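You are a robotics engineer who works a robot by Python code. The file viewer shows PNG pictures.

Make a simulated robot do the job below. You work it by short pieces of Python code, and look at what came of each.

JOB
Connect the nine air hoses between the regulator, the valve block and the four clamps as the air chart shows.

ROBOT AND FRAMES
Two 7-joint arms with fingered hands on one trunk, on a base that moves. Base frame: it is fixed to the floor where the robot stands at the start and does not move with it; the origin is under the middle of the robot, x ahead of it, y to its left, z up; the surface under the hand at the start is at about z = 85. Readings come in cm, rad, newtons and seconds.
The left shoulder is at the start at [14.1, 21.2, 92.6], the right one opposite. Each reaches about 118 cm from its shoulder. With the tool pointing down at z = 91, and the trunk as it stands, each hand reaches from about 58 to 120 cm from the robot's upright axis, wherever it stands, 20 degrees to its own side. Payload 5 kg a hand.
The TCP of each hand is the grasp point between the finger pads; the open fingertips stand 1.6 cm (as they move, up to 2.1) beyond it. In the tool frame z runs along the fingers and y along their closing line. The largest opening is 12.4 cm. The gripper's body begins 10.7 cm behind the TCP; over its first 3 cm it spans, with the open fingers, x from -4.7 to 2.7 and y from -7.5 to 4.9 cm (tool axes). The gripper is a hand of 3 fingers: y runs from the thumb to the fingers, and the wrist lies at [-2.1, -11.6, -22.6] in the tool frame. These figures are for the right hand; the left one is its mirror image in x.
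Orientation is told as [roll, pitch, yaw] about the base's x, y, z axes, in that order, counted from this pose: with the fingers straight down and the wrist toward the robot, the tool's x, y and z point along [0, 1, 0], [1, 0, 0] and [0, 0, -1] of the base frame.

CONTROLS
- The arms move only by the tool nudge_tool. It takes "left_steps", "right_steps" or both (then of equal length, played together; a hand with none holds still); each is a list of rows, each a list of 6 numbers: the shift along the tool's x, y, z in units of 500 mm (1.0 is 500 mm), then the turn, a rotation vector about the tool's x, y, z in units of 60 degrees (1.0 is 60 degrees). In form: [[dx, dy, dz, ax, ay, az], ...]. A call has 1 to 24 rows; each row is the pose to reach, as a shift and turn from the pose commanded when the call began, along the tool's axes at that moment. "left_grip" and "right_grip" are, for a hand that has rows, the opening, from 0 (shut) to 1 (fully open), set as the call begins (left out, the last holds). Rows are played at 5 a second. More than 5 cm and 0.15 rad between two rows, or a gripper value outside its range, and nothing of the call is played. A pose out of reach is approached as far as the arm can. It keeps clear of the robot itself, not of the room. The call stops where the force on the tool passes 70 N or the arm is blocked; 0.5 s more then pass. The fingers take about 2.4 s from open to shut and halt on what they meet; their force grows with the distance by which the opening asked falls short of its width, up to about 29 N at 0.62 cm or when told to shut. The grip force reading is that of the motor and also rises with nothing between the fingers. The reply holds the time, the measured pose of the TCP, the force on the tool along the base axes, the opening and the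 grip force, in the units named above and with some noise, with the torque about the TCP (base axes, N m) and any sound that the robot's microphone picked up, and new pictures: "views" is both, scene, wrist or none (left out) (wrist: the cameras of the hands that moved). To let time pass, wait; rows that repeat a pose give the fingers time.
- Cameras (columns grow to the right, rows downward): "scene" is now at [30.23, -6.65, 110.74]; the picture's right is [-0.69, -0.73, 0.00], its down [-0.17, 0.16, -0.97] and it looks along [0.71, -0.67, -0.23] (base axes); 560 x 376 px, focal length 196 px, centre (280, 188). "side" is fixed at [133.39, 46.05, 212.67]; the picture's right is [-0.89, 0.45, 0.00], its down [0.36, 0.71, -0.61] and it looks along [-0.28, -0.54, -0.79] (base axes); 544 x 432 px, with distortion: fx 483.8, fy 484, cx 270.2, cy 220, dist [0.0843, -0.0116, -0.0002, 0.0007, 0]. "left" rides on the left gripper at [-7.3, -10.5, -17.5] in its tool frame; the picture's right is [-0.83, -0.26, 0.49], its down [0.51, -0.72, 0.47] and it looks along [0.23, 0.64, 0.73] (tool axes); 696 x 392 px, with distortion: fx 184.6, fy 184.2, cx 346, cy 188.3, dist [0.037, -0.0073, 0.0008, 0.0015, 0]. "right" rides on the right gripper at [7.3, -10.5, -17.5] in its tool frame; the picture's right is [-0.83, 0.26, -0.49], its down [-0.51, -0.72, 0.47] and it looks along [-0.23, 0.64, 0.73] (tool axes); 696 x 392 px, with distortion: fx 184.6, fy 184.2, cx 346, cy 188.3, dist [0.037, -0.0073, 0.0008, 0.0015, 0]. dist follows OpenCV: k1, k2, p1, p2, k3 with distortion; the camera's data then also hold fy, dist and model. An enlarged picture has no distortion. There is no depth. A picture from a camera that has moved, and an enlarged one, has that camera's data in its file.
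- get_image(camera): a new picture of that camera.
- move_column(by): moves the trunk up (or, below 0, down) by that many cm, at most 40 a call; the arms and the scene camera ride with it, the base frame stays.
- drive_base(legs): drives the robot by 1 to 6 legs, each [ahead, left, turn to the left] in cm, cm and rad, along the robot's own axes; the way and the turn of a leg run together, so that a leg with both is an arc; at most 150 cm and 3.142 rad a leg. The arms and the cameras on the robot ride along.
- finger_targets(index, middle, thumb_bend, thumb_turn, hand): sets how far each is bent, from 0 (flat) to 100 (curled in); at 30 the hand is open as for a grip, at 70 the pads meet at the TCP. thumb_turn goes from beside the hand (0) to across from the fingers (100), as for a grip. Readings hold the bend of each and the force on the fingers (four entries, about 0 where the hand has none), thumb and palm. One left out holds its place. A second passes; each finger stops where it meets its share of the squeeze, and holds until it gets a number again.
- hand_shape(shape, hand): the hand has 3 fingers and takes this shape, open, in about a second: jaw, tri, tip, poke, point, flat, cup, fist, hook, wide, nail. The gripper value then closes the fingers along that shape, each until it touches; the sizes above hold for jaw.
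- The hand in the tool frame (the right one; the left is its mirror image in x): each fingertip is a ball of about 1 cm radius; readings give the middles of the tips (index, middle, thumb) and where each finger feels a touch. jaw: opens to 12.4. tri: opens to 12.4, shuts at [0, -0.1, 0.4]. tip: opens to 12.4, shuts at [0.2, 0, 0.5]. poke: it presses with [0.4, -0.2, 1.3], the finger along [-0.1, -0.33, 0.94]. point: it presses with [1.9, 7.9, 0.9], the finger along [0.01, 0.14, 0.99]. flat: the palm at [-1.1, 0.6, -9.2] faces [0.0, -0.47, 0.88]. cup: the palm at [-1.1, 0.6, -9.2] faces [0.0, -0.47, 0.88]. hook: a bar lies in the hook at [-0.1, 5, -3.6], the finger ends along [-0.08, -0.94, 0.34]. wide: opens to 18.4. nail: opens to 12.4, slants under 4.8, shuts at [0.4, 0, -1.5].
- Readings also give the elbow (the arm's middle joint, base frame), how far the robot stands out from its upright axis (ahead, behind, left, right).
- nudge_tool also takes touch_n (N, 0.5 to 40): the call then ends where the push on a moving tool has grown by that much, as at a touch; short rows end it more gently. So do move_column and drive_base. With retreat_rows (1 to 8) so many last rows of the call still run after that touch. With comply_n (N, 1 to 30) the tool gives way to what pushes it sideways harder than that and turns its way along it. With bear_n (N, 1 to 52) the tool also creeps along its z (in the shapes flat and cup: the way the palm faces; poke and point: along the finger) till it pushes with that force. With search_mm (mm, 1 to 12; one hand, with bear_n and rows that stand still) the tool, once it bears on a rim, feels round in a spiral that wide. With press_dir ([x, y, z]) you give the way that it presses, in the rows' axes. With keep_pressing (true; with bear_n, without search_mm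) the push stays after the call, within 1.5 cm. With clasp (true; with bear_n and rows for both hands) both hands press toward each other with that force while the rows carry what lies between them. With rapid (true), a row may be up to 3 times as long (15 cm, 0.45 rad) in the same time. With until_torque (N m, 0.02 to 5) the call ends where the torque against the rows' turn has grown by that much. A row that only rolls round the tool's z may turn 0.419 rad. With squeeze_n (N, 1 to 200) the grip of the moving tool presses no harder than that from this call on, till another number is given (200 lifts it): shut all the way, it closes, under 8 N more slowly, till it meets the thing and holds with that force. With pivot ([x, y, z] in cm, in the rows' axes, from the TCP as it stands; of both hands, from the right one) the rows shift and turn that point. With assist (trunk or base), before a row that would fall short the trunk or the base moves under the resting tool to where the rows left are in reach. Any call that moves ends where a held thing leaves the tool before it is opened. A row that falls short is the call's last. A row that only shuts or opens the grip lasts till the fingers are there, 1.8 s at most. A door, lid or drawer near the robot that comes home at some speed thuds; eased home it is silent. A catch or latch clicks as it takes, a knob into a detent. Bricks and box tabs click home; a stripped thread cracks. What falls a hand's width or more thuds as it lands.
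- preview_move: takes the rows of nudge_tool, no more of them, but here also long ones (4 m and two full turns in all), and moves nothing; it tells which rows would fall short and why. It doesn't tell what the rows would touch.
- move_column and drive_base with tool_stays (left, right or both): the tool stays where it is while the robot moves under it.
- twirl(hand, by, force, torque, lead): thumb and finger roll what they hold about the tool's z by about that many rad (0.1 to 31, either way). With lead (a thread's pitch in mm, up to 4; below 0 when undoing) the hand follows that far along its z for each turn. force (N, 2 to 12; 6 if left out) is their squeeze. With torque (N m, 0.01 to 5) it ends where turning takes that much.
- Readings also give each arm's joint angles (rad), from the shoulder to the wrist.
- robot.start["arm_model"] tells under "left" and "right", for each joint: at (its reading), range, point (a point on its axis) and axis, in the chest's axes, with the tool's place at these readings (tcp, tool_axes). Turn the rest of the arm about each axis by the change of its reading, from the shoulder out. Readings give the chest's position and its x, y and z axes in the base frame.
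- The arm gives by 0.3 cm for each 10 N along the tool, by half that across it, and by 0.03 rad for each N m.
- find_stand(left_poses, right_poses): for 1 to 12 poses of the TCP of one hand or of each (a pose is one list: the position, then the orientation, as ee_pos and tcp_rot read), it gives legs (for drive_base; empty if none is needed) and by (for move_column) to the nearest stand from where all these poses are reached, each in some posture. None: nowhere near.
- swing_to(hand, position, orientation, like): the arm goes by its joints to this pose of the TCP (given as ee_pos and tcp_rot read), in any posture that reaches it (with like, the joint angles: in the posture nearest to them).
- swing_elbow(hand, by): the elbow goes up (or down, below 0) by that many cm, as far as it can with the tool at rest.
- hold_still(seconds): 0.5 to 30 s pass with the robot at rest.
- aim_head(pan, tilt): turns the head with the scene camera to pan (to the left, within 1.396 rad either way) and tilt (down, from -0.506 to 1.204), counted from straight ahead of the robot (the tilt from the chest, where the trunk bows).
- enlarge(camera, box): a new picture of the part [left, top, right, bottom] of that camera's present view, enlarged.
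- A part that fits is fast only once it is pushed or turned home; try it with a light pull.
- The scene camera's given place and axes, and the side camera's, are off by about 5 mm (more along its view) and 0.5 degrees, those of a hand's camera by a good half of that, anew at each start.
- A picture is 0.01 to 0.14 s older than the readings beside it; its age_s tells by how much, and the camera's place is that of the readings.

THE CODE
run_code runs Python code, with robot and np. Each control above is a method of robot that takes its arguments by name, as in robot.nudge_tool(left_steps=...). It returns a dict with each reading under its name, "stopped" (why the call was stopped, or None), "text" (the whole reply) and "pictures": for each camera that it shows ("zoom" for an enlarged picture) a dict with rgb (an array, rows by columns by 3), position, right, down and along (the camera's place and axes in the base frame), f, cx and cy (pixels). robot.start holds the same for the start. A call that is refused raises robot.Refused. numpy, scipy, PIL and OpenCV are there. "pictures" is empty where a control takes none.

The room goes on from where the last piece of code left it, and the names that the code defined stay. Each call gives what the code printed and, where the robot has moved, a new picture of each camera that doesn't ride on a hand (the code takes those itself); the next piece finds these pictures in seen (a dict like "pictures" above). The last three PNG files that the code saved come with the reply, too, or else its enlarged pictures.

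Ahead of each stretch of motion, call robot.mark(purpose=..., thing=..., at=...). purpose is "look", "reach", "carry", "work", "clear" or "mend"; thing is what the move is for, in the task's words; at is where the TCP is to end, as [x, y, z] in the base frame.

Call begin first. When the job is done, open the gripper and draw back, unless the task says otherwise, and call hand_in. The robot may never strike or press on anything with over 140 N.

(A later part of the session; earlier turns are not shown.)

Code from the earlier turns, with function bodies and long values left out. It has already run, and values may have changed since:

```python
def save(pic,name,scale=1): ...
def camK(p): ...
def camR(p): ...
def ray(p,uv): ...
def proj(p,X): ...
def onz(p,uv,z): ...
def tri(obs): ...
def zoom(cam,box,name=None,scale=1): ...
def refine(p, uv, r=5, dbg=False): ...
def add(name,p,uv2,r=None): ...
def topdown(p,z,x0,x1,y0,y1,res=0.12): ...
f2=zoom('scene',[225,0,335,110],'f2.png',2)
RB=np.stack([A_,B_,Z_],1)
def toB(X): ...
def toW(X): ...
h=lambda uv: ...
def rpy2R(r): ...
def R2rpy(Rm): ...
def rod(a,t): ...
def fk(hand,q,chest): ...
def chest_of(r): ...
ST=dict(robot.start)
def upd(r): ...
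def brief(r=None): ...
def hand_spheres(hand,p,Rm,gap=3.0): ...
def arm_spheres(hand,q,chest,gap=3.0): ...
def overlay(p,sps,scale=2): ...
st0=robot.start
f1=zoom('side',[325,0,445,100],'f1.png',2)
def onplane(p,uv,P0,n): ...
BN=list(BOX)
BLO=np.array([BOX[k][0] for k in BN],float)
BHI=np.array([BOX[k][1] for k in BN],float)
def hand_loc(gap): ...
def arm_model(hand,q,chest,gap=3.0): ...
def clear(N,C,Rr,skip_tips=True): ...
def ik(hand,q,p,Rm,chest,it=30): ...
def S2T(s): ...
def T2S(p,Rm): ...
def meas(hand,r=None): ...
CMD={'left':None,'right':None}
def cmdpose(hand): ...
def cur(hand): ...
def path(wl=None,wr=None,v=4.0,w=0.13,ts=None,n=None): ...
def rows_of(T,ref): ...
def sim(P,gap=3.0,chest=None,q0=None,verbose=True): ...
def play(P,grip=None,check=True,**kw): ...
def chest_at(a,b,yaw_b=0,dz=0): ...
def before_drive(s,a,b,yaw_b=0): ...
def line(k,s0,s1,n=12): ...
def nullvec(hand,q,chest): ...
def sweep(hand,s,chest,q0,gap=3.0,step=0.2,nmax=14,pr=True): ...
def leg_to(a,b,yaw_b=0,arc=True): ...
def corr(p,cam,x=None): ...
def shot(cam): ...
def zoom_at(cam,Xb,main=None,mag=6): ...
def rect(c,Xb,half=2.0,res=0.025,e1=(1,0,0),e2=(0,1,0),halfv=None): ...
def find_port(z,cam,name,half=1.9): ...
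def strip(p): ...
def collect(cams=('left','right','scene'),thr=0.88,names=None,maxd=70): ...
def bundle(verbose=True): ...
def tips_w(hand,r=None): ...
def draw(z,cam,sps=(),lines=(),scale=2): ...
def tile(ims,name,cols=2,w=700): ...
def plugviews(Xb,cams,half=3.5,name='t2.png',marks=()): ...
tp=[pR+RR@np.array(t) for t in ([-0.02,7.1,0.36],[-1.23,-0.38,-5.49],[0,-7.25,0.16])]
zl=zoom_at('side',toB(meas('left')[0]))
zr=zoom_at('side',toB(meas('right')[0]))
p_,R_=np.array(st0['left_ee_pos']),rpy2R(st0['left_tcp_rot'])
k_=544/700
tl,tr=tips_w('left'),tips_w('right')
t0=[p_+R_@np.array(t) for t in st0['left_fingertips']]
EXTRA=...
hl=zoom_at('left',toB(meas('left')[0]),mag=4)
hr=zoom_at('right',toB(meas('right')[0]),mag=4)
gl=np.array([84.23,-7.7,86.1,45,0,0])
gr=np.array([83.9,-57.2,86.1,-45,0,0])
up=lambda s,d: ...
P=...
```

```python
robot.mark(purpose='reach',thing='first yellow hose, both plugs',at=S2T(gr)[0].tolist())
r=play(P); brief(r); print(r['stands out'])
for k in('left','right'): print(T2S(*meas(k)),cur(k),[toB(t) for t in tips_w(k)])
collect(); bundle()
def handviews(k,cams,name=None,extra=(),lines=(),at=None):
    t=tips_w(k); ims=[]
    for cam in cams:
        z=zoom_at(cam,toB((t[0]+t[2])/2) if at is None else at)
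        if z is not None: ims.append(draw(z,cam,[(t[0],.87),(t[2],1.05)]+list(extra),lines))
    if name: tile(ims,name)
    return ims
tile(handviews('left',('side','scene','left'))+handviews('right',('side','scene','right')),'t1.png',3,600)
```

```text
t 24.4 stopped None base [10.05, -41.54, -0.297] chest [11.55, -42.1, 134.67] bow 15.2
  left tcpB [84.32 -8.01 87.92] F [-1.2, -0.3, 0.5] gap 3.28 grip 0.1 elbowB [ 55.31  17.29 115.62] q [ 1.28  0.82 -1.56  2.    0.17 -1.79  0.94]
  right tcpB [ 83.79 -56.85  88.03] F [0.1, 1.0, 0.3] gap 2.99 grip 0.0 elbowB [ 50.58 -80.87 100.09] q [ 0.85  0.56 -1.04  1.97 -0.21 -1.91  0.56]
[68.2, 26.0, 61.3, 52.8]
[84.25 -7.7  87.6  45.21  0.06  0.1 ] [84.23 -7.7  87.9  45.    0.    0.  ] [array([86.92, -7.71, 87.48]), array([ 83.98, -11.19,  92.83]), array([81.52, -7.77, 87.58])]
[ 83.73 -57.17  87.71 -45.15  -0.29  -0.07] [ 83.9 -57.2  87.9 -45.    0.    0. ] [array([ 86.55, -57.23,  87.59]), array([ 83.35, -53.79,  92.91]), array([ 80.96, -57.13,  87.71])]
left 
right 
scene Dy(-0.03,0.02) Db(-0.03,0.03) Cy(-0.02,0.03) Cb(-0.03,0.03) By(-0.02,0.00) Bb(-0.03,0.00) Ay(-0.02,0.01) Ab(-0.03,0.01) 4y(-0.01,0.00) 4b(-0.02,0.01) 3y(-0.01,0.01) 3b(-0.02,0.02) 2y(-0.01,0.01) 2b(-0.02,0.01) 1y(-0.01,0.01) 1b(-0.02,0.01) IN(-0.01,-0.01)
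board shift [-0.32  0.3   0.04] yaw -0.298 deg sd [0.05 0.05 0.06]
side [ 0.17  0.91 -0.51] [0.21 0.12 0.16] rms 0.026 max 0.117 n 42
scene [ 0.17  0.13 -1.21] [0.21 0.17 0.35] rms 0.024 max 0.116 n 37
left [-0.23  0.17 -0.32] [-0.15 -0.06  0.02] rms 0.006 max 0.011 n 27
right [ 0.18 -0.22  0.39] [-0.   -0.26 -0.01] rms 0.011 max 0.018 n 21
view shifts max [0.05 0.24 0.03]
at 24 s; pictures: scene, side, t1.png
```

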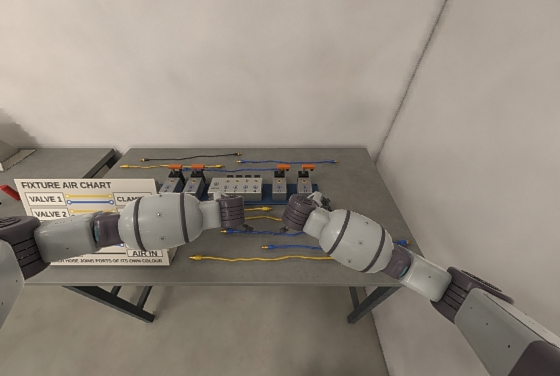

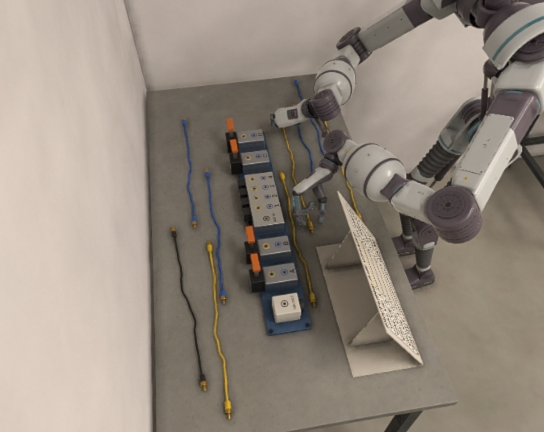

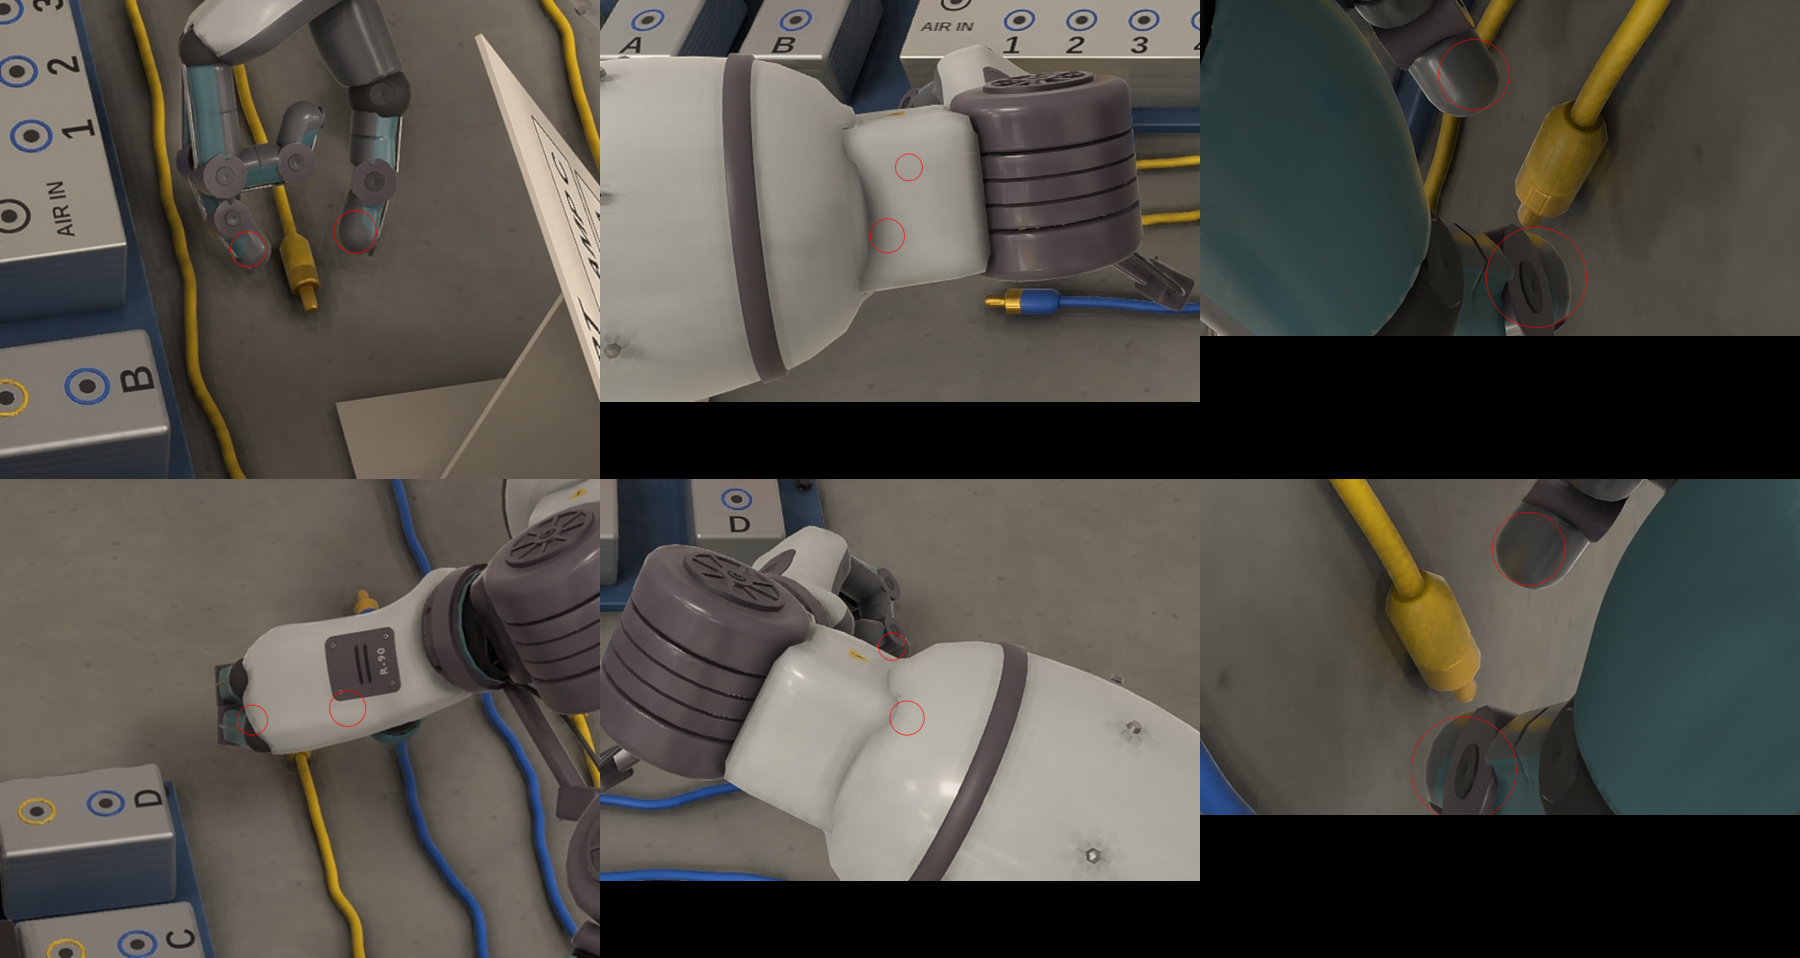

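```python
g=robot.get_image(camera='left'); print(g.keys()); print(g['text'])
CAMT={}
for k in('left','right'):
    p,Rm=meas(k,st0); c=st0['pictures'][k]; CAMT[k]=(Rm.T@(c['position']-p),Rm.T@camR(c).T)
def pose_from_cam(k,c=None):
    c=c or shot(k); Rm=camR(c).T@CAMT[k][1].T; return c['position']-Rm@CAMT[k][0],Rm
for k in('left','right'): print(k,T2S(*pose_from_cam(k)),T2S(*pose_from_cam(k)))
def lin(k,s1,n):
    s0=cur(k); s1=np.array(s1,float); s0[5]+=360*np.round((s1[5]-s0[5])/360); return [S2T(s0+(s1-s0)*u) for u in np.arange(1,n+1)/n]
robot.mark(purpose='reach',thing='first yellow hose, both plugs',at=S2T(gr)[0].tolist())
r=play({'left':lin('left',up(gl,-0.25),7),'right':lin('right',up(gr,-0.25),7)},touch_n=2.0); print(r['text'])
for k in('left','right'): print(T2S(*meas(k)),[toB(t) for t in tips_w(k)])
```

```text
dict_keys(['stopped', 'text', 'taken', 'pictures'])
taken
left [84.04 -7.64 87.72 45.23  0.01  0.07] [84.04 -7.64 87.72 45.23  0.01  0.07]
right [ 83.76 -57.31  87.64 -45.24  -0.28  -0.02] [ 83.76 -57.31  87.64 -45.24  -0.28  -0.02]
STOPPED stopped in row 7 (right hand): the force on the tool changed by as much as was asked; the commanded pose now lies on the row's line, as far along as the tool got
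time: 26.2
left_ee_pos: [78.19, -32.42, 86.76]
left_tcp_rot: [0.785, -0.001, -0.297]
left_wrist_force: [0.0, 0.0, 0.7]
left_torque: [0.0, 0.02, 0.04]
left_finger_gap: 3.3
left_grip_force: 0.0
left_shape: tip
left_bend: [59.0, 93.0, 60.0, 100.0]
left_finger forces: [0.0, 0.0, 0.0, 0.0, 0.0, 0.0]
left_fingertips: [[-0.1, 2.6, 0.52], [1.25, -0.35, -5.71], [-0.07, -2.8, 0.42]]
left_joint angles: [1.267, 0.813, -1.562, 1.984, 0.154, -1.777, 0.948]
left_elbow: [57.6, -0.23, 114.91]
right_ee_pos: [63.63, -78.94, 86.44]
right_tcp_rot: [-0.786, -0.008, -0.297]
right_wrist_force: [-0.1, -0.2, 1.0]
right_torque: [-0.03, 0.0, -0.02]
right_finger_gap: 3.29
right_grip_force: 0.0
right_shape: tip
right_bend: [59.0, 93.0, 60.0, 100.0]
right_finger forces: [0.3, 0.1, 0.0, 0.0, 0.3, 0.0]
right_fingertips: [[0.1, 2.52, 0.51], [-1.31, -0.42, -5.61], [0.02, -2.84, 0.42]]
right_touch: [-, -, [0.38, -3.2, 1.67]]
right_joint angles: [0.848, 0.559, -1.058, 1.944, -0.213, -1.89, 0.578]
right_elbow: [24.47, -91.78, 99.63]
left joints allow a turn about the tool's z of: [4.363, -0.349]
right joints allow a turn about the tool's z of: [1.92, -4.363]
trunk travel left (down, up): [-52.5, 3.9]
robot x, y, heading: [10.06, -41.55, -0.297]
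stands out: [68.3, 26.0, 61.1, 52.8]
chest position: [11.56, -42.05, 134.55]
chest axes: [[0.9228, -0.2797, -0.2651], [0.2901, 0.957, 0.0], [0.2537, -0.0769, 0.9642]]
head pan, tilt: [0.0, 0.798]
stopped in row 7 (right hand): the force on the tool changed by as much as was asked; the commanded pose now lies on the row's line, as far along as the tool got
[84.19 -7.74 86.44 44.98 -0.06  0.04] [array([86.86, -7.76, 86.32]), array([ 83.91, -11.21,  91.68]), array([81.46, -7.81, 86.41])]
[ 83.92 -57.12  86.12 -45.03  -0.46   0.04] [array([ 86.51, -57.09,  86.03]), array([ 83.53, -53.76,  91.33]), array([ 81.15, -57.08,  86.11])]
at 26 s; pictures: scene, side
```

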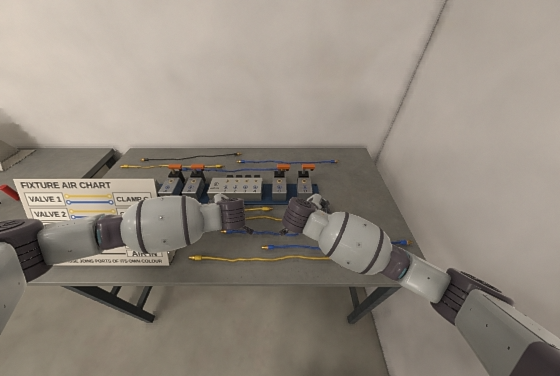

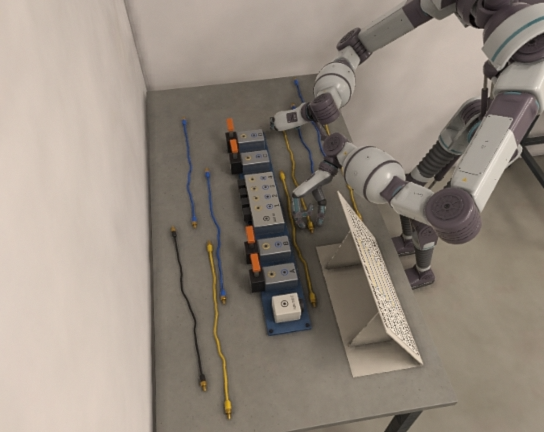

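```python
robot.mark(purpose='reach',thing='first yellow hose, pinch both plugs',at=S2T(gr)[0].tolist())
sl=cur('left'); sl[2]=86.15; sr=cur('right'); sr[2]=86.15
P={'left':[S2T(sl)]*5,'right':[S2T(sr)]*5}
r=play(P,grip={'left':0,'right':0},squeeze_n=22); print(r['text'])
def fing(k): print(k,'S',T2S(*meas(k)),'gap',ST[k+'_finger_gap'],'grip',ST[k+'_grip_force'],'tips',ST[k+'_fingertips'][0],ST[k+'_fingertips'][2],'ff',ST[k+'_finger forces'],'touch',ST.get(k+'_touch'),'F',ST[k+'_wrist_force'])
for k in('left','right'): fing(k)
tile(handviews('left',('side','left'))+handviews('right',('side','right')),'t1.png',2,700)
```

```text
time: 27.7
left_ee_pos: [78.28, -32.48, 86.7]
left_tcp_rot: [0.787, -0.008, -0.295]
left_wrist_force: [1.8, 0.1, 5.5]
left_mean force: [1.55, -0.42, 4.88]
left_torque: [0.02, -0.14, -0.02]
left_finger_gap: 0.24
left_grip_force: 19.1
left_shape: tip
left_bend: [62.0, 93.0, 68.0, 100.0]
left_finger forces: [8.1, 0.1, 0.0, 0.1, 1.9, 0.0]
left_fingertips: [[-0.21, 1.58, 0.75], [1.25, -0.35, -5.71], [-0.07, -1.42, 0.39]]
left_touch: [[-0.53, 1.7, 1.53], -, [-0.31, -0.63, 0.7]]
left_joint angles: [1.265, 0.812, -1.562, 1.981, 0.145, -1.775, 0.949]
left_elbow: [57.59, -0.1, 114.87]
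right_ee_pos: [63.54, -78.93, 86.59]
right_tcp_rot: [-0.786, -0.009, -0.297]
right_wrist_force: [1.2, -0.3, 2.5]
right_mean force: [0.31, -0.33, 1.42]
right_torque: [-0.02, -0.07, 0.0]
right_finger_gap: 0.64
right_grip_force: 21.2
right_shape: tip
right_bend: [66.0, 94.0, 68.0, 100.0]
right_finger forces: [13.2, 0.0, 0.1, 0.0, 10.4, 0.0]
right_fingertips: [[0.33, 1.34, 0.58], [-1.24, -0.39, -5.9], [-0.02, -1.43, 0.39]]
right_touch: [[0.36, 0.96, 0.92], -, [0.2, -0.64, 0.53]]
right_joint angles: [0.848, 0.559, -1.058, 1.948, -0.215, -1.894, 0.578]
right_elbow: [24.1, -91.58, 99.8]
left joints allow a turn about the tool's z of: [4.363, -0.349]
right joints allow a turn about the tool's z of: [1.92, -4.363]
trunk travel left (down, up): [-52.5, 3.9]
robot x, y, heading: [10.06, -41.55, -0.297]
stands out: [67.8, 26.0, 61.0, 52.8]
chest position: [11.6, -42.16, 134.77]
chest axes: [[0.923, -0.2798, -0.2642], [0.2901, 0.957, 0.0002], [0.2528, -0.0769, 0.9645]]
head pan, tilt: [0.0, 0.798]
left S [84.3  -7.77 86.38 45.09 -0.46  0.16] gap 0.24 grip 19.1 tips [-0.21, 1.58, 0.75] [-0.07, -1.42, 0.39] ff [8.1, 0.1, 0.0, 0.1, 1.9, 0.0] touch [[-0.53, 1.7, 1.53], None, [-0.31, -0.63, 0.7]] F [1.8, 0.1, 5.5]
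right S [ 83.83 -57.13  86.27 -45.03  -0.52   0.04] gap 0.64 grip 21.2 tips [0.33, 1.34, 0.58] [-0.02, -1.43, 0.39] ff [13.2, 0.0, 0.1, 0.0, 10.4, 0.0] touch [[0.36, 0.96, 0.92], None, [0.2, -0.64, 0.53]] F [1.2, -0.3, 2.5]
at 28 s; pictures: scene, side, t1.png
```

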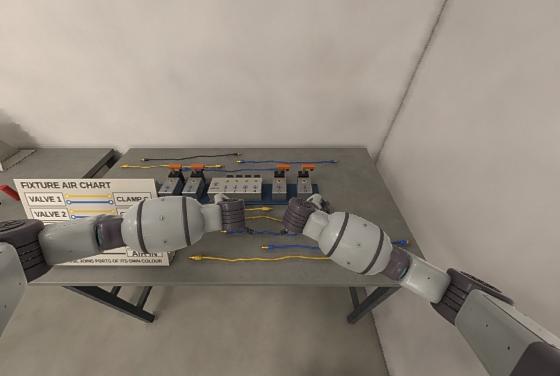

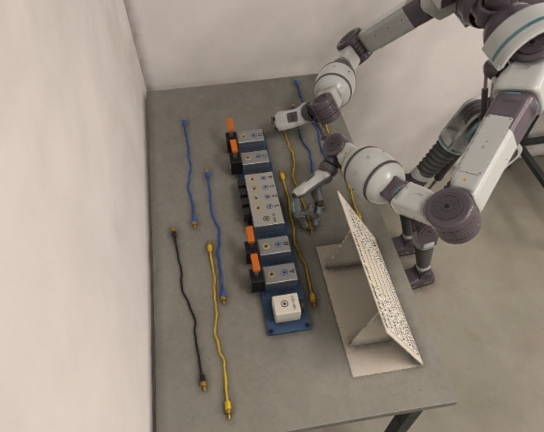

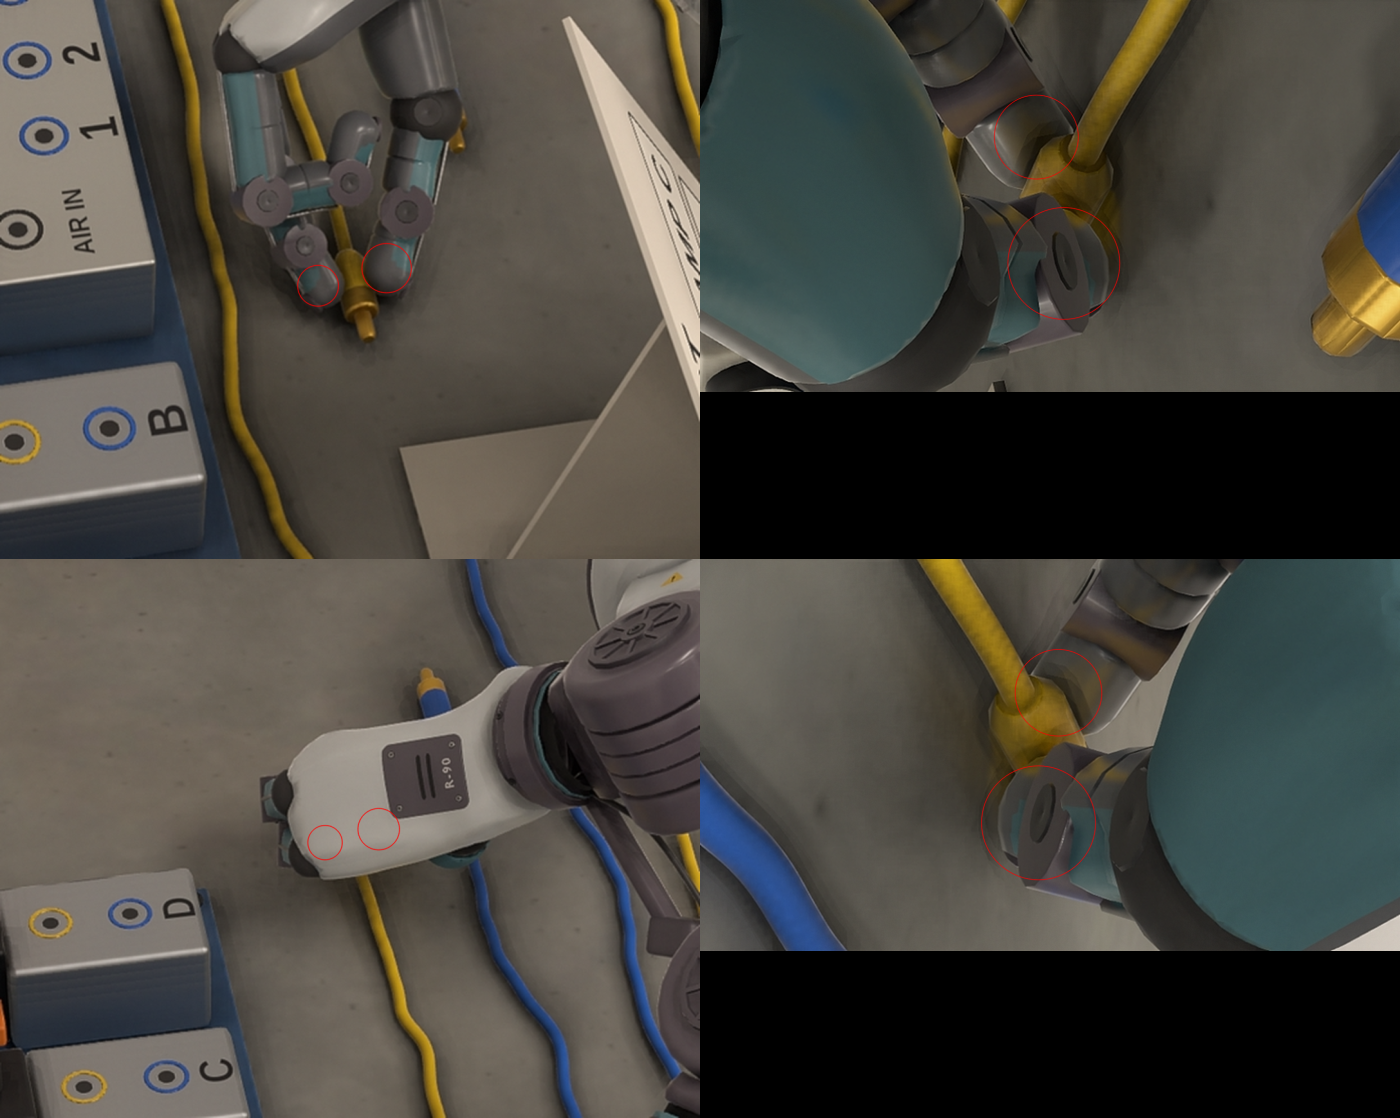

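```python
robot.mark(purpose='carry',thing='first yellow hose',at=S2T(up(gr,3))[0].tolist())
sl=cur('left'); sr=cur('right')
dz=[0.15,0.25,0.35,0.6,1.2,2.2,3.0]
P={'left':[S2T(up(sl,d)) for d in dz],'right':[S2T(up(sr,d)) for d in dz]}
r=play(P)
for k in('left','right'): fing(k)
tile(handviews('left',('side','left'))+handviews('right',('side','right')),'t1.png',2,700)
z=zoom('side',[255,95,375,250],'t2.png',2)
```

```text
STOPPED stopped in row 7 (left hand): the held thing left the tool; the commanded pose is now the measured one
left S [84.18 -7.85 89.25 44.98 -0.06  0.04] gap 0.0 grip 8.2 tips [-0.31, 0.77, 0.61] [-0.05, -1.01, 0.41] ff [0.1, 0.0, 0.0, 0.0, 0.0, 0.0] touch [[-0.53, 1.7, 1.53], None, [-0.31, -0.63, 0.7]] F [0.2, 0.3, -0.8]
right S [ 83.84 -57.11  89.41 -45.03  -0.06   0.1 ] gap 0.44 grip 12.4 tips [0.34, 0.69, 0.39] [0.37, -0.86, 0.24] ff [0.0, 0.0, 0.1, 0.1, 0.1, 0.0] touch [[0.36, 0.96, 0.92], None, [0.2, -0.64, 0.53]] F [0.2, 0.2, 0.0]
at 30 s; pictures: scene, side, t1.png, t2.png
```

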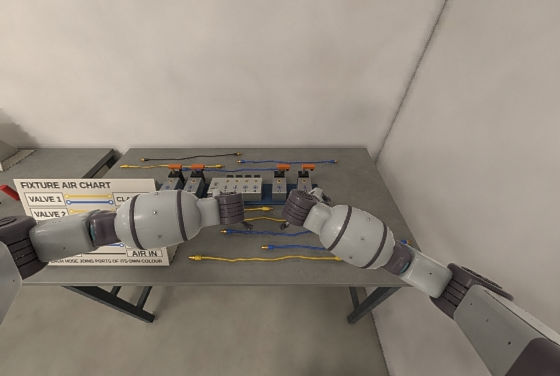

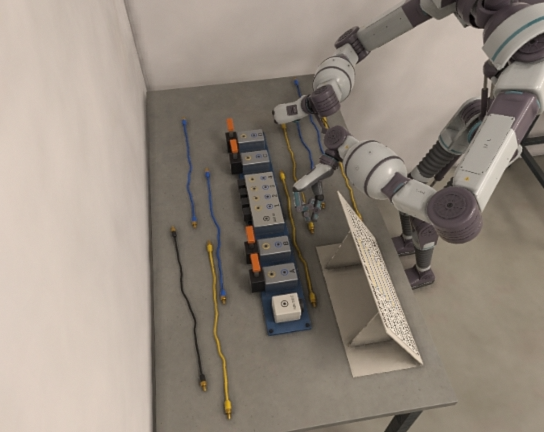

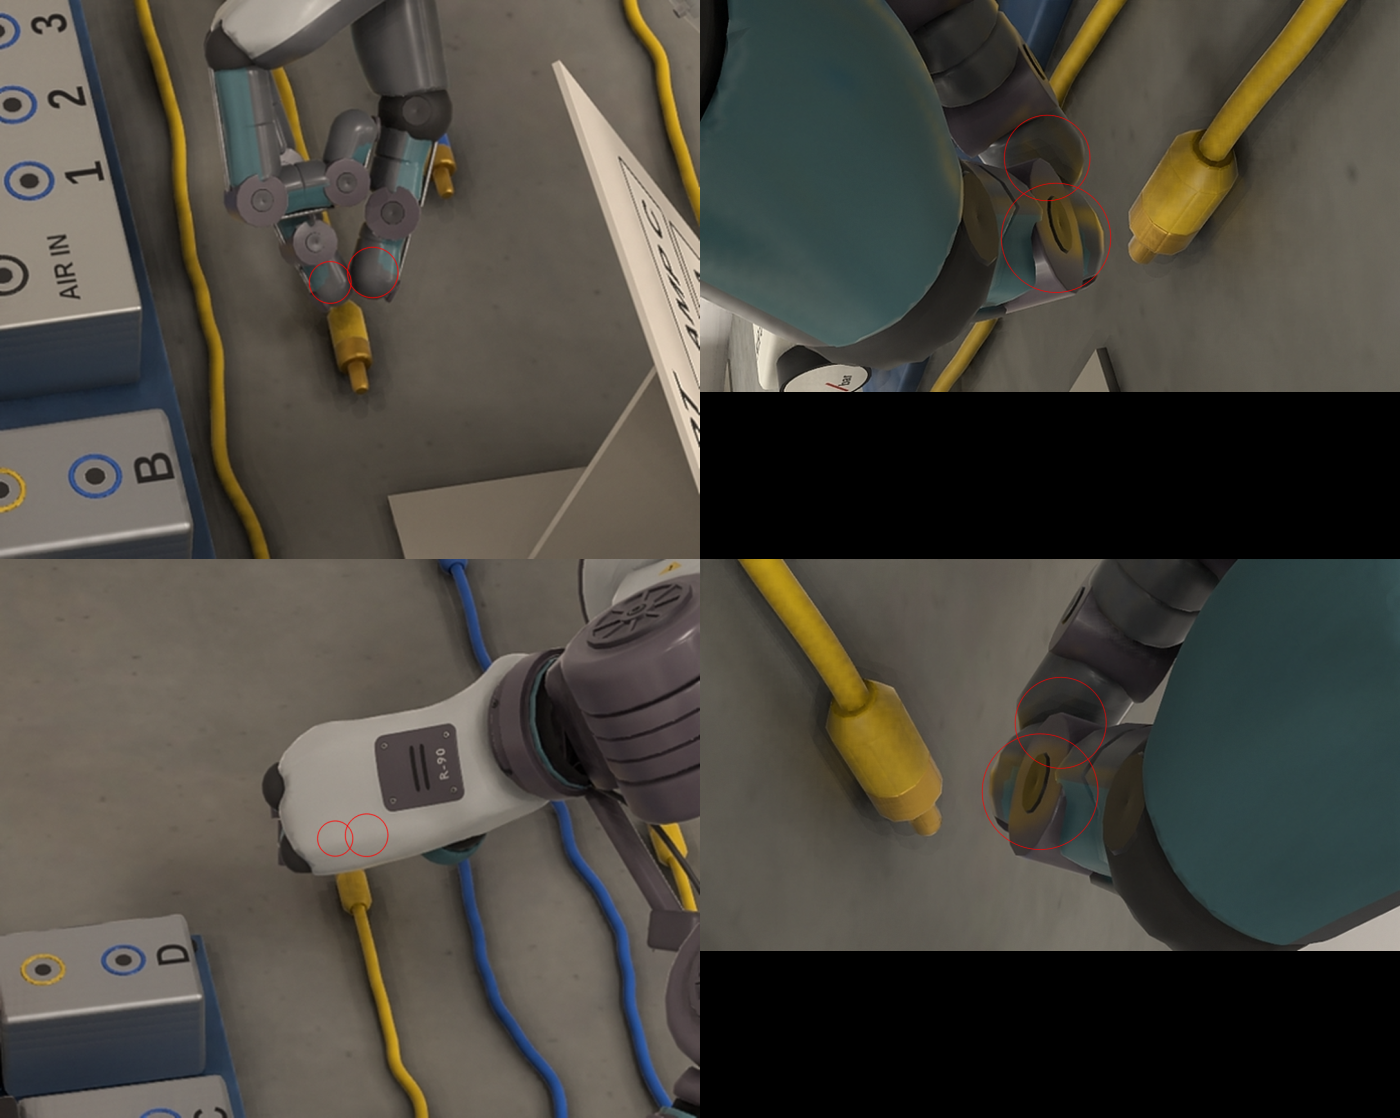

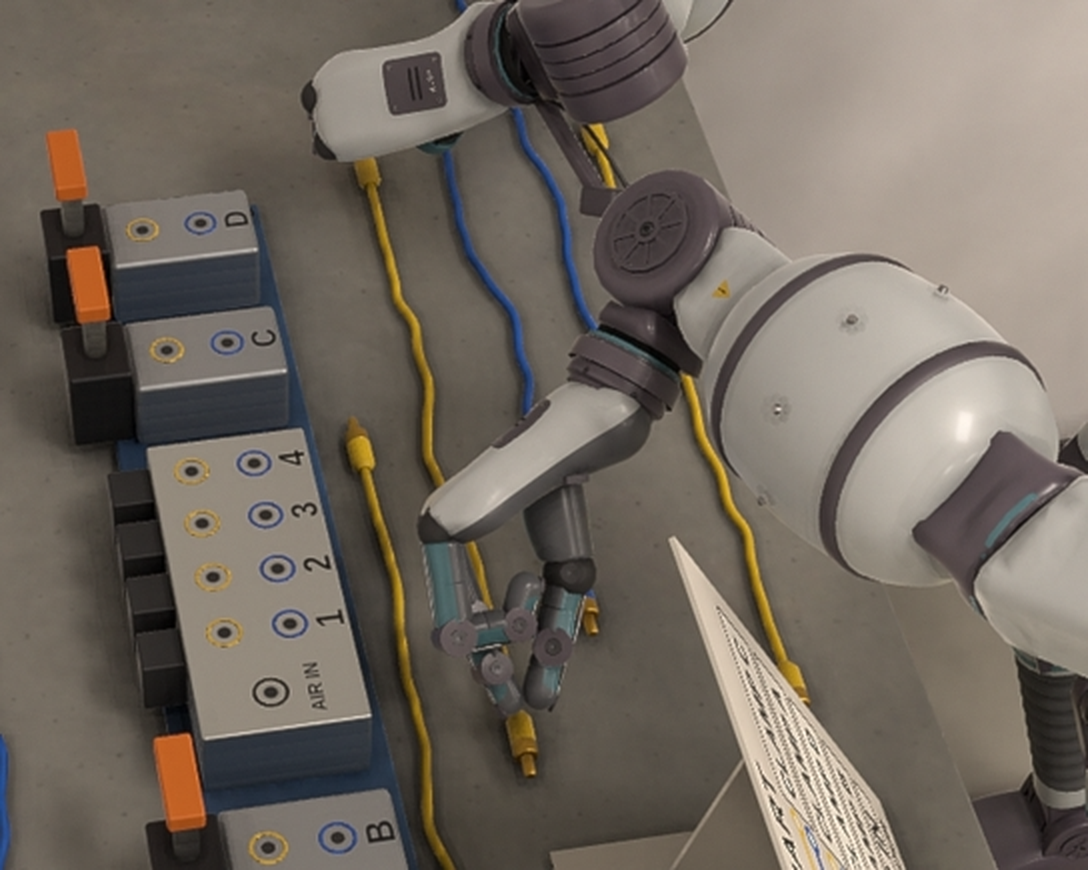

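```python
robot.mark(purpose='mend',thing='first yellow hose, left plug',at=S2T(gl)[0].tolist())
CMD['left']=CMD['right']=None
r=upd(robot.hand_shape(shape='nail',hand='left'))
sl=cur('left')
r=play({'left':lin('left',[84.23,-7.7,88.5,45,0,0],5)},grip={'left':0.23}); fing('left'); print(r['left_fingertips'],r['left_bend'])
ims=handviews('left',('side','left')); tile(ims,'t1.png',2,800)
```

```text
left S [84.21 -7.7  88.38 44.98 -0.06  0.04] gap 4.64 grip 0.0 tips [-0.36, 3.24, -1.38] [-0.29, -3.49, -1.54] ff [0.0, 0.1, 0.0, 0.0, 0.0, 0.0] touch [[-0.53, 1.7, 1.53], None, [-0.31, -0.63, 0.7]] F [0.3, 1.0, -0.2]
[[-0.36, 3.24, -1.38], [1.23, -0.36, -5.65], [-0.29, -3.49, -1.54]] [66.0, 93.0, 44.0, 100.0]
at 34 s; pictures: scene, side, t1.png
```

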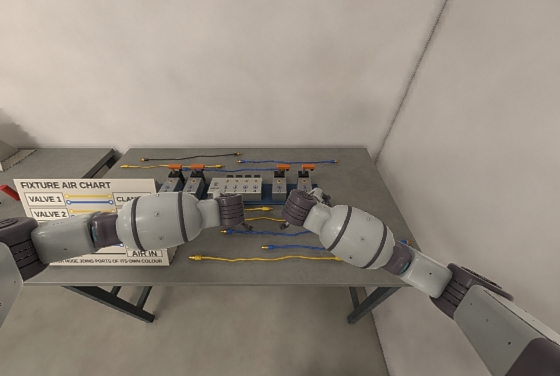

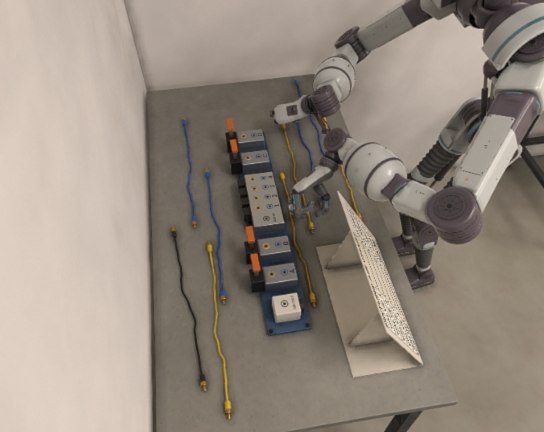

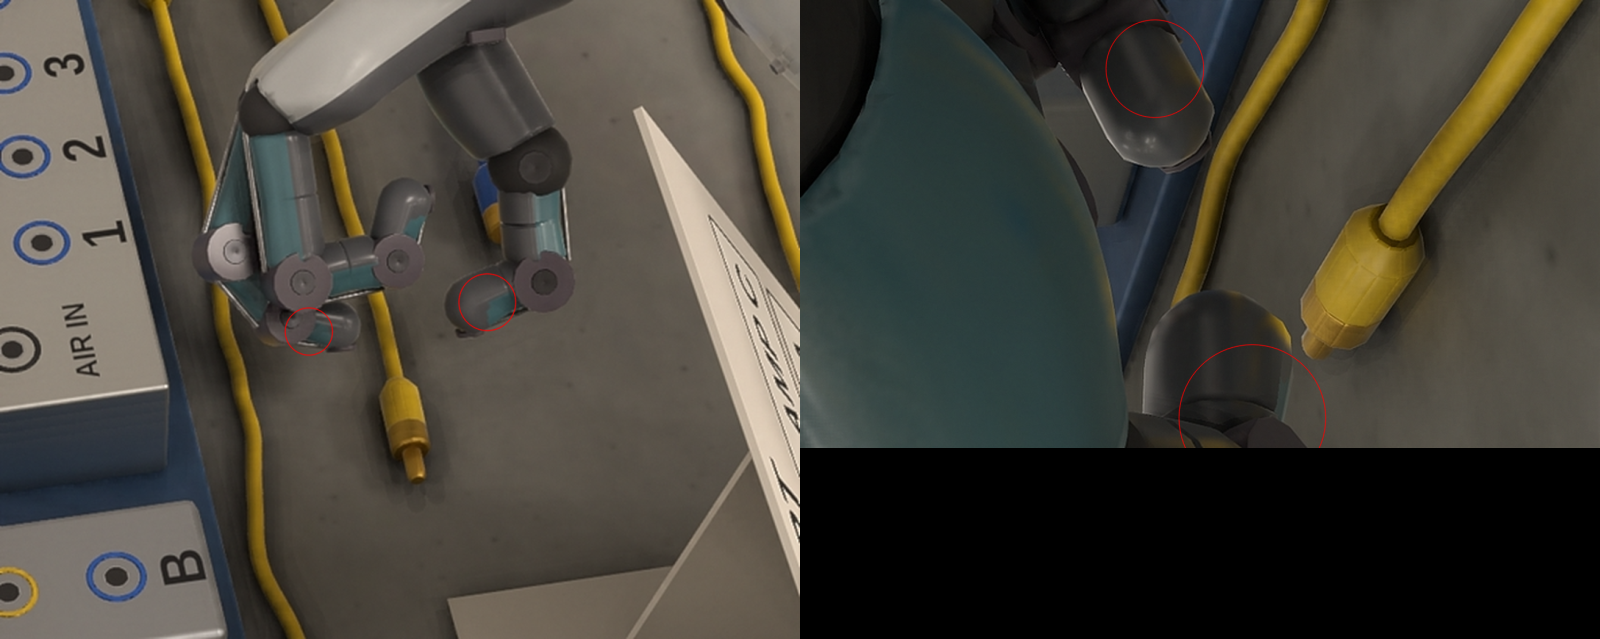

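```python
def upd(r):
    for k in('left_touch','right_touch','left_mean force','right_mean force'): ST.pop(k,None)
    for k,v in r.items():
        if k not in('pictures',): ST[k]=v
    return r
CT=np.array([0,-0.1,-1.5]); CTX={'left':-0.35,'right':0.35}
def S2Th(k,s):
    Rm=RB@rpy2R(np.radians(s[3:])); return toW(s[:3])-Rm@(CT+np.array([CTX[k],0,0])),Rm
def T2Sh(k,p,Rm): return np.r_[toB(p+Rm@(CT+np.array([CTX[k],0,0]))),np.degrees(R2rpy(RB.T@Rm))]
def cur(k): return T2Sh(k,*cmdpose(k))
def now(k): return T2Sh(k,*meas(k))
def lin(k,s1,n):
    s0=cur(k); s1=np.array(s1,float); s0[5]+=360*np.round((s1[5]-s0[5])/360); return [S2Th(k,s0+(s1-s0)*u) for u in np.arange(1,n+1)/n]
def fing(k): print(k,'S',now(k),'gap',ST[k+'_finger_gap'],'grip',ST[k+'_grip_force'],'tips',ST[k+'_fingertips'][0],ST[k+'_fingertips'][2],'ff',ST[k+'_finger forces'][0],ST[k+'_finger forces'][4],'touch',ST.get(k+'_touch'),'F',ST.get(k+'_mean force',ST[k+'_wrist_force']))
print(cur('left'))
a1=np.array([84.23,-7.85,87.6,45,0,0.]); a2=up(a1,-1.2)
s0=cur('left')
r=play({'left':[S2Th('left',(s0+a1)/2),S2Th('left',a1),S2Th('left',up(a1,-0.7)),S2Th('left',a2)]},grip={'left':0.2}); fing('left')
def downdir(k): return (cmdpose(k)[1].T@np.array([0,0,-1.])).tolist()
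r=upd(robot.nudge_tool(left_steps=[[0]*6]*5,bear_n=3,press_dir=downdir('left'))); CMD['left']=None; fing('left'); print(r['stopped'])
ims=handviews('left',('side','left')); tile(ims,'t1.png',2,800)
```

```text
[84.2  -9.33 89.63 45.    0.    0.  ]
left S [84.14 -7.84 86.48 45.15 -0.23 -0.01] gap 2.43 grip 0.1 tips [-0.48, 2.24, -1.51] [-0.21, -2.32, -1.56] ff 0.1 0.0 touch None F [-0.5, 0.3, 0.2]
left S [84.14 -7.94 86.19 44.98 -0.11 -0.01] gap 2.49 grip 0.1 tips [-0.48, 2.24, -1.51] [-0.21, -2.32, -1.56] ff 3.1 0.2 touch [[-1.02, 1.61, -0.53], None, None] F [0.26, 0.44, 1.24]
None
at 41 s; pictures: scene, side, t1.png
```

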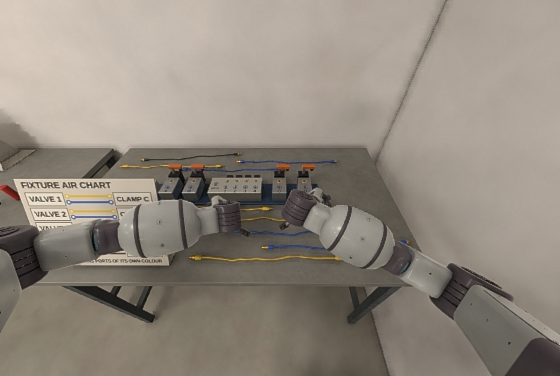

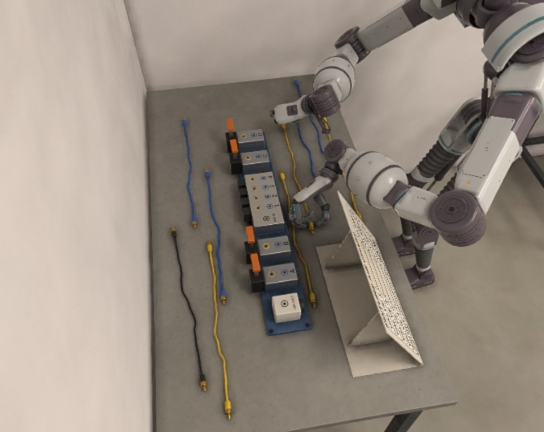

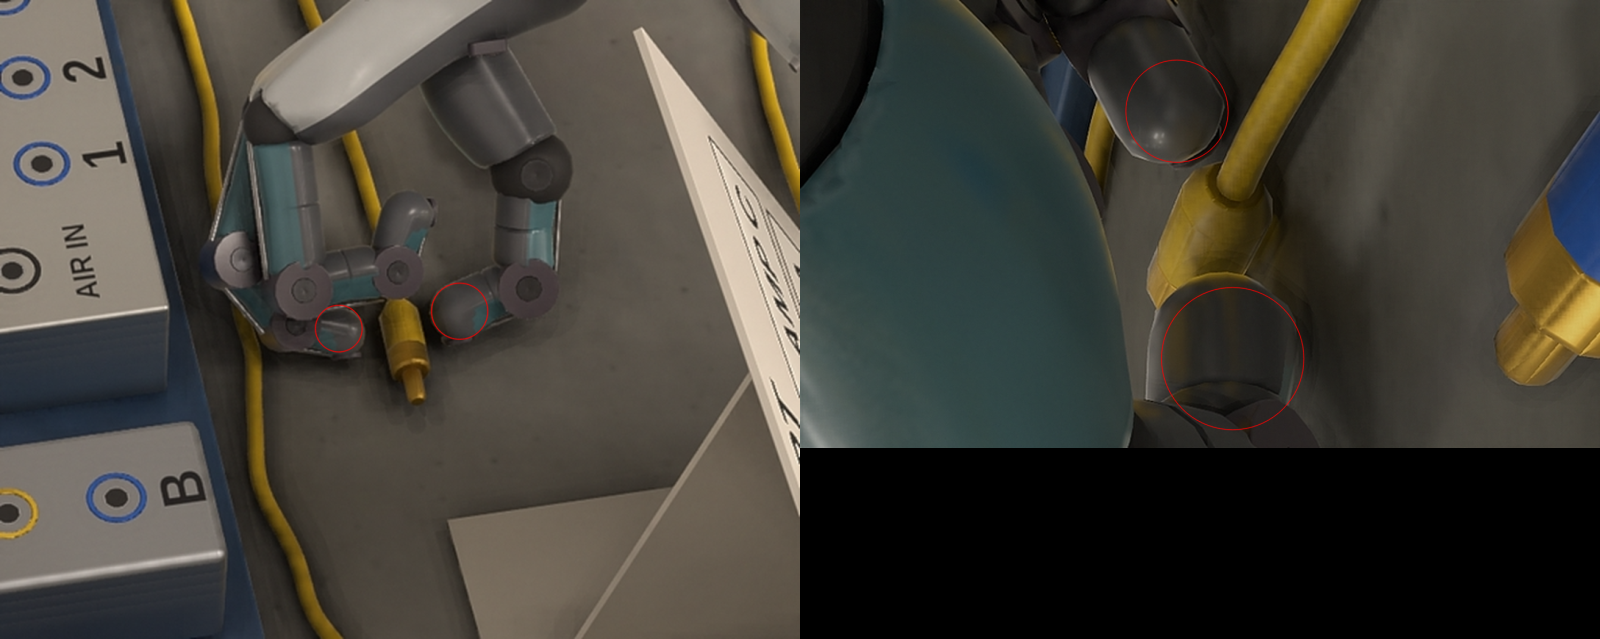

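```python
s1=cur('left'); s1[4]-=3; s1[2]-=0.08; s1[0]+=0.05
rows=rows_of([S2Th('left',s1)]*6,cmdpose('left'))
r=upd(robot.nudge_tool(left_steps=rows,left_grip=0,squeeze_n=5,bear_n=3,press_dir=downdir('left'))); CMD['left']=None; fing('left'); print(r['stopped'],r['time'])
ims=handviews('left',('side','left')); tile(ims,'t1.png',2,800)
```

```text
left S [84.23 -8.   86.2  44.86 -3.09  0.04] gap 0.9 grip 2.9 tips [-0.54, 1.37, -1.52] [-0.3, -1.63, -1.7] ff 3.0 2.9 touch [[-0.52, 0.56, -1.11], None, [-0.63, -0.86, -1.39]] F [0.88, -0.34, 3.77]
None 44.5
at 46 s; pictures: scene, side, t1.png
```

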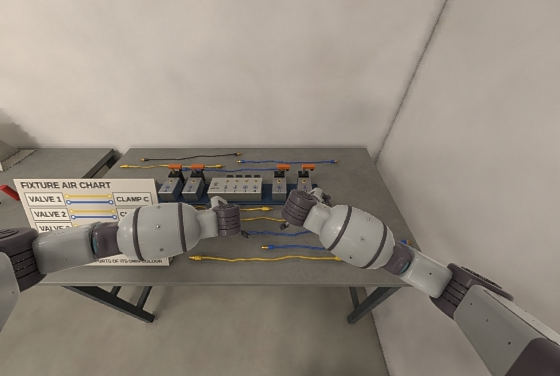

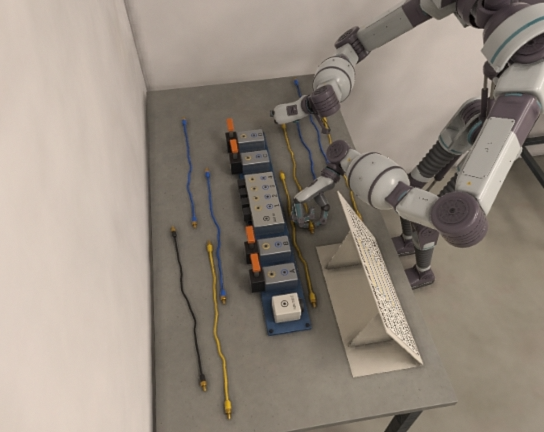

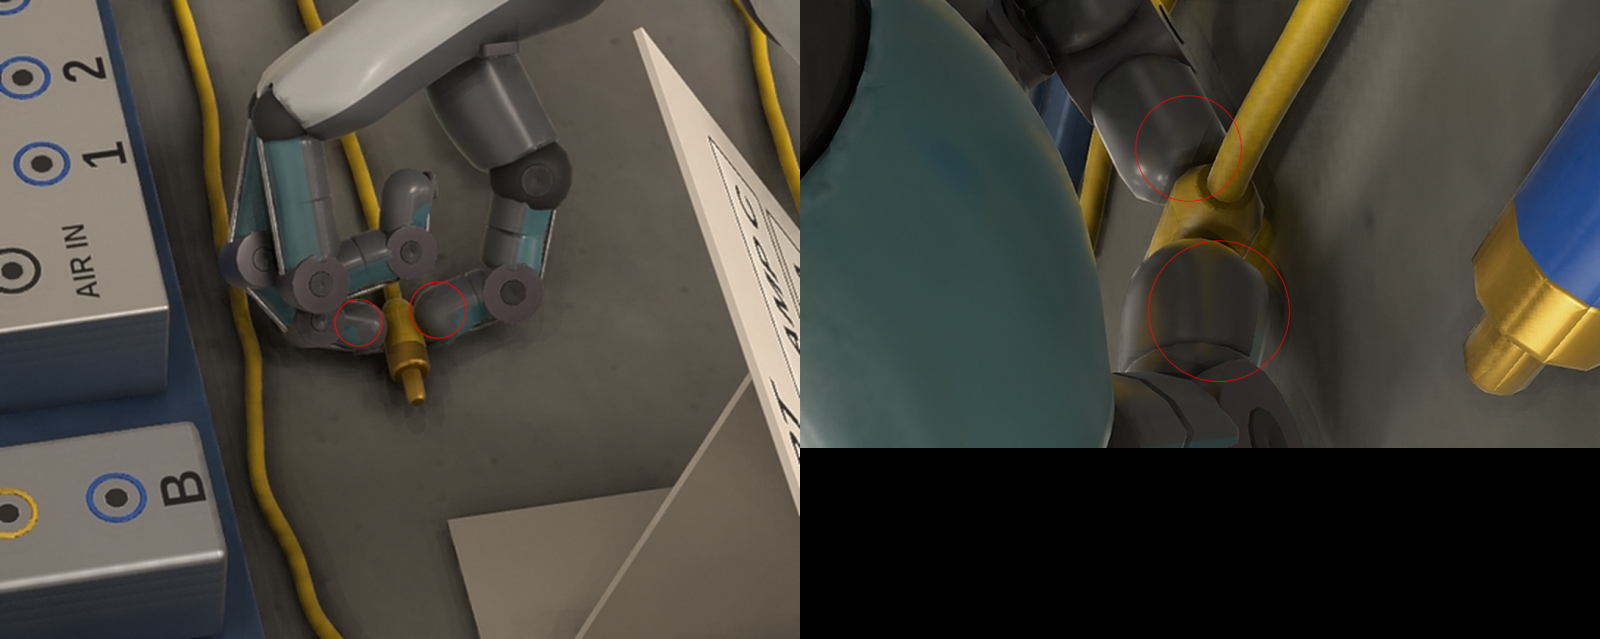

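```python
s0=cur('left')
robot.mark(purpose='carry',thing='first yellow hose, left plug',at=S2Th('left',up(s0,4))[0].tolist())
r=play({'left':lin('left',up(s0,4),5)}); fing('left'); print(r['time'])
ims=handviews('left',('side','left','right','scene')); tile(ims,'t1.png',2,800)
```

```text
left S [84.3  -8.11 90.17 44.86 -3.09  0.04] gap 0.9 grip 3.2 tips [-0.58, 1.3, -1.37] [-0.3, -1.63, -1.7] ff 2.7 2.5 touch [[-0.39, 0.48, -1.18], None, [-0.49, -1.01, -1.43]] F [0.7, -0.8, 0.0]
48.0
at 50 s; pictures: scene, side, t1.png
```

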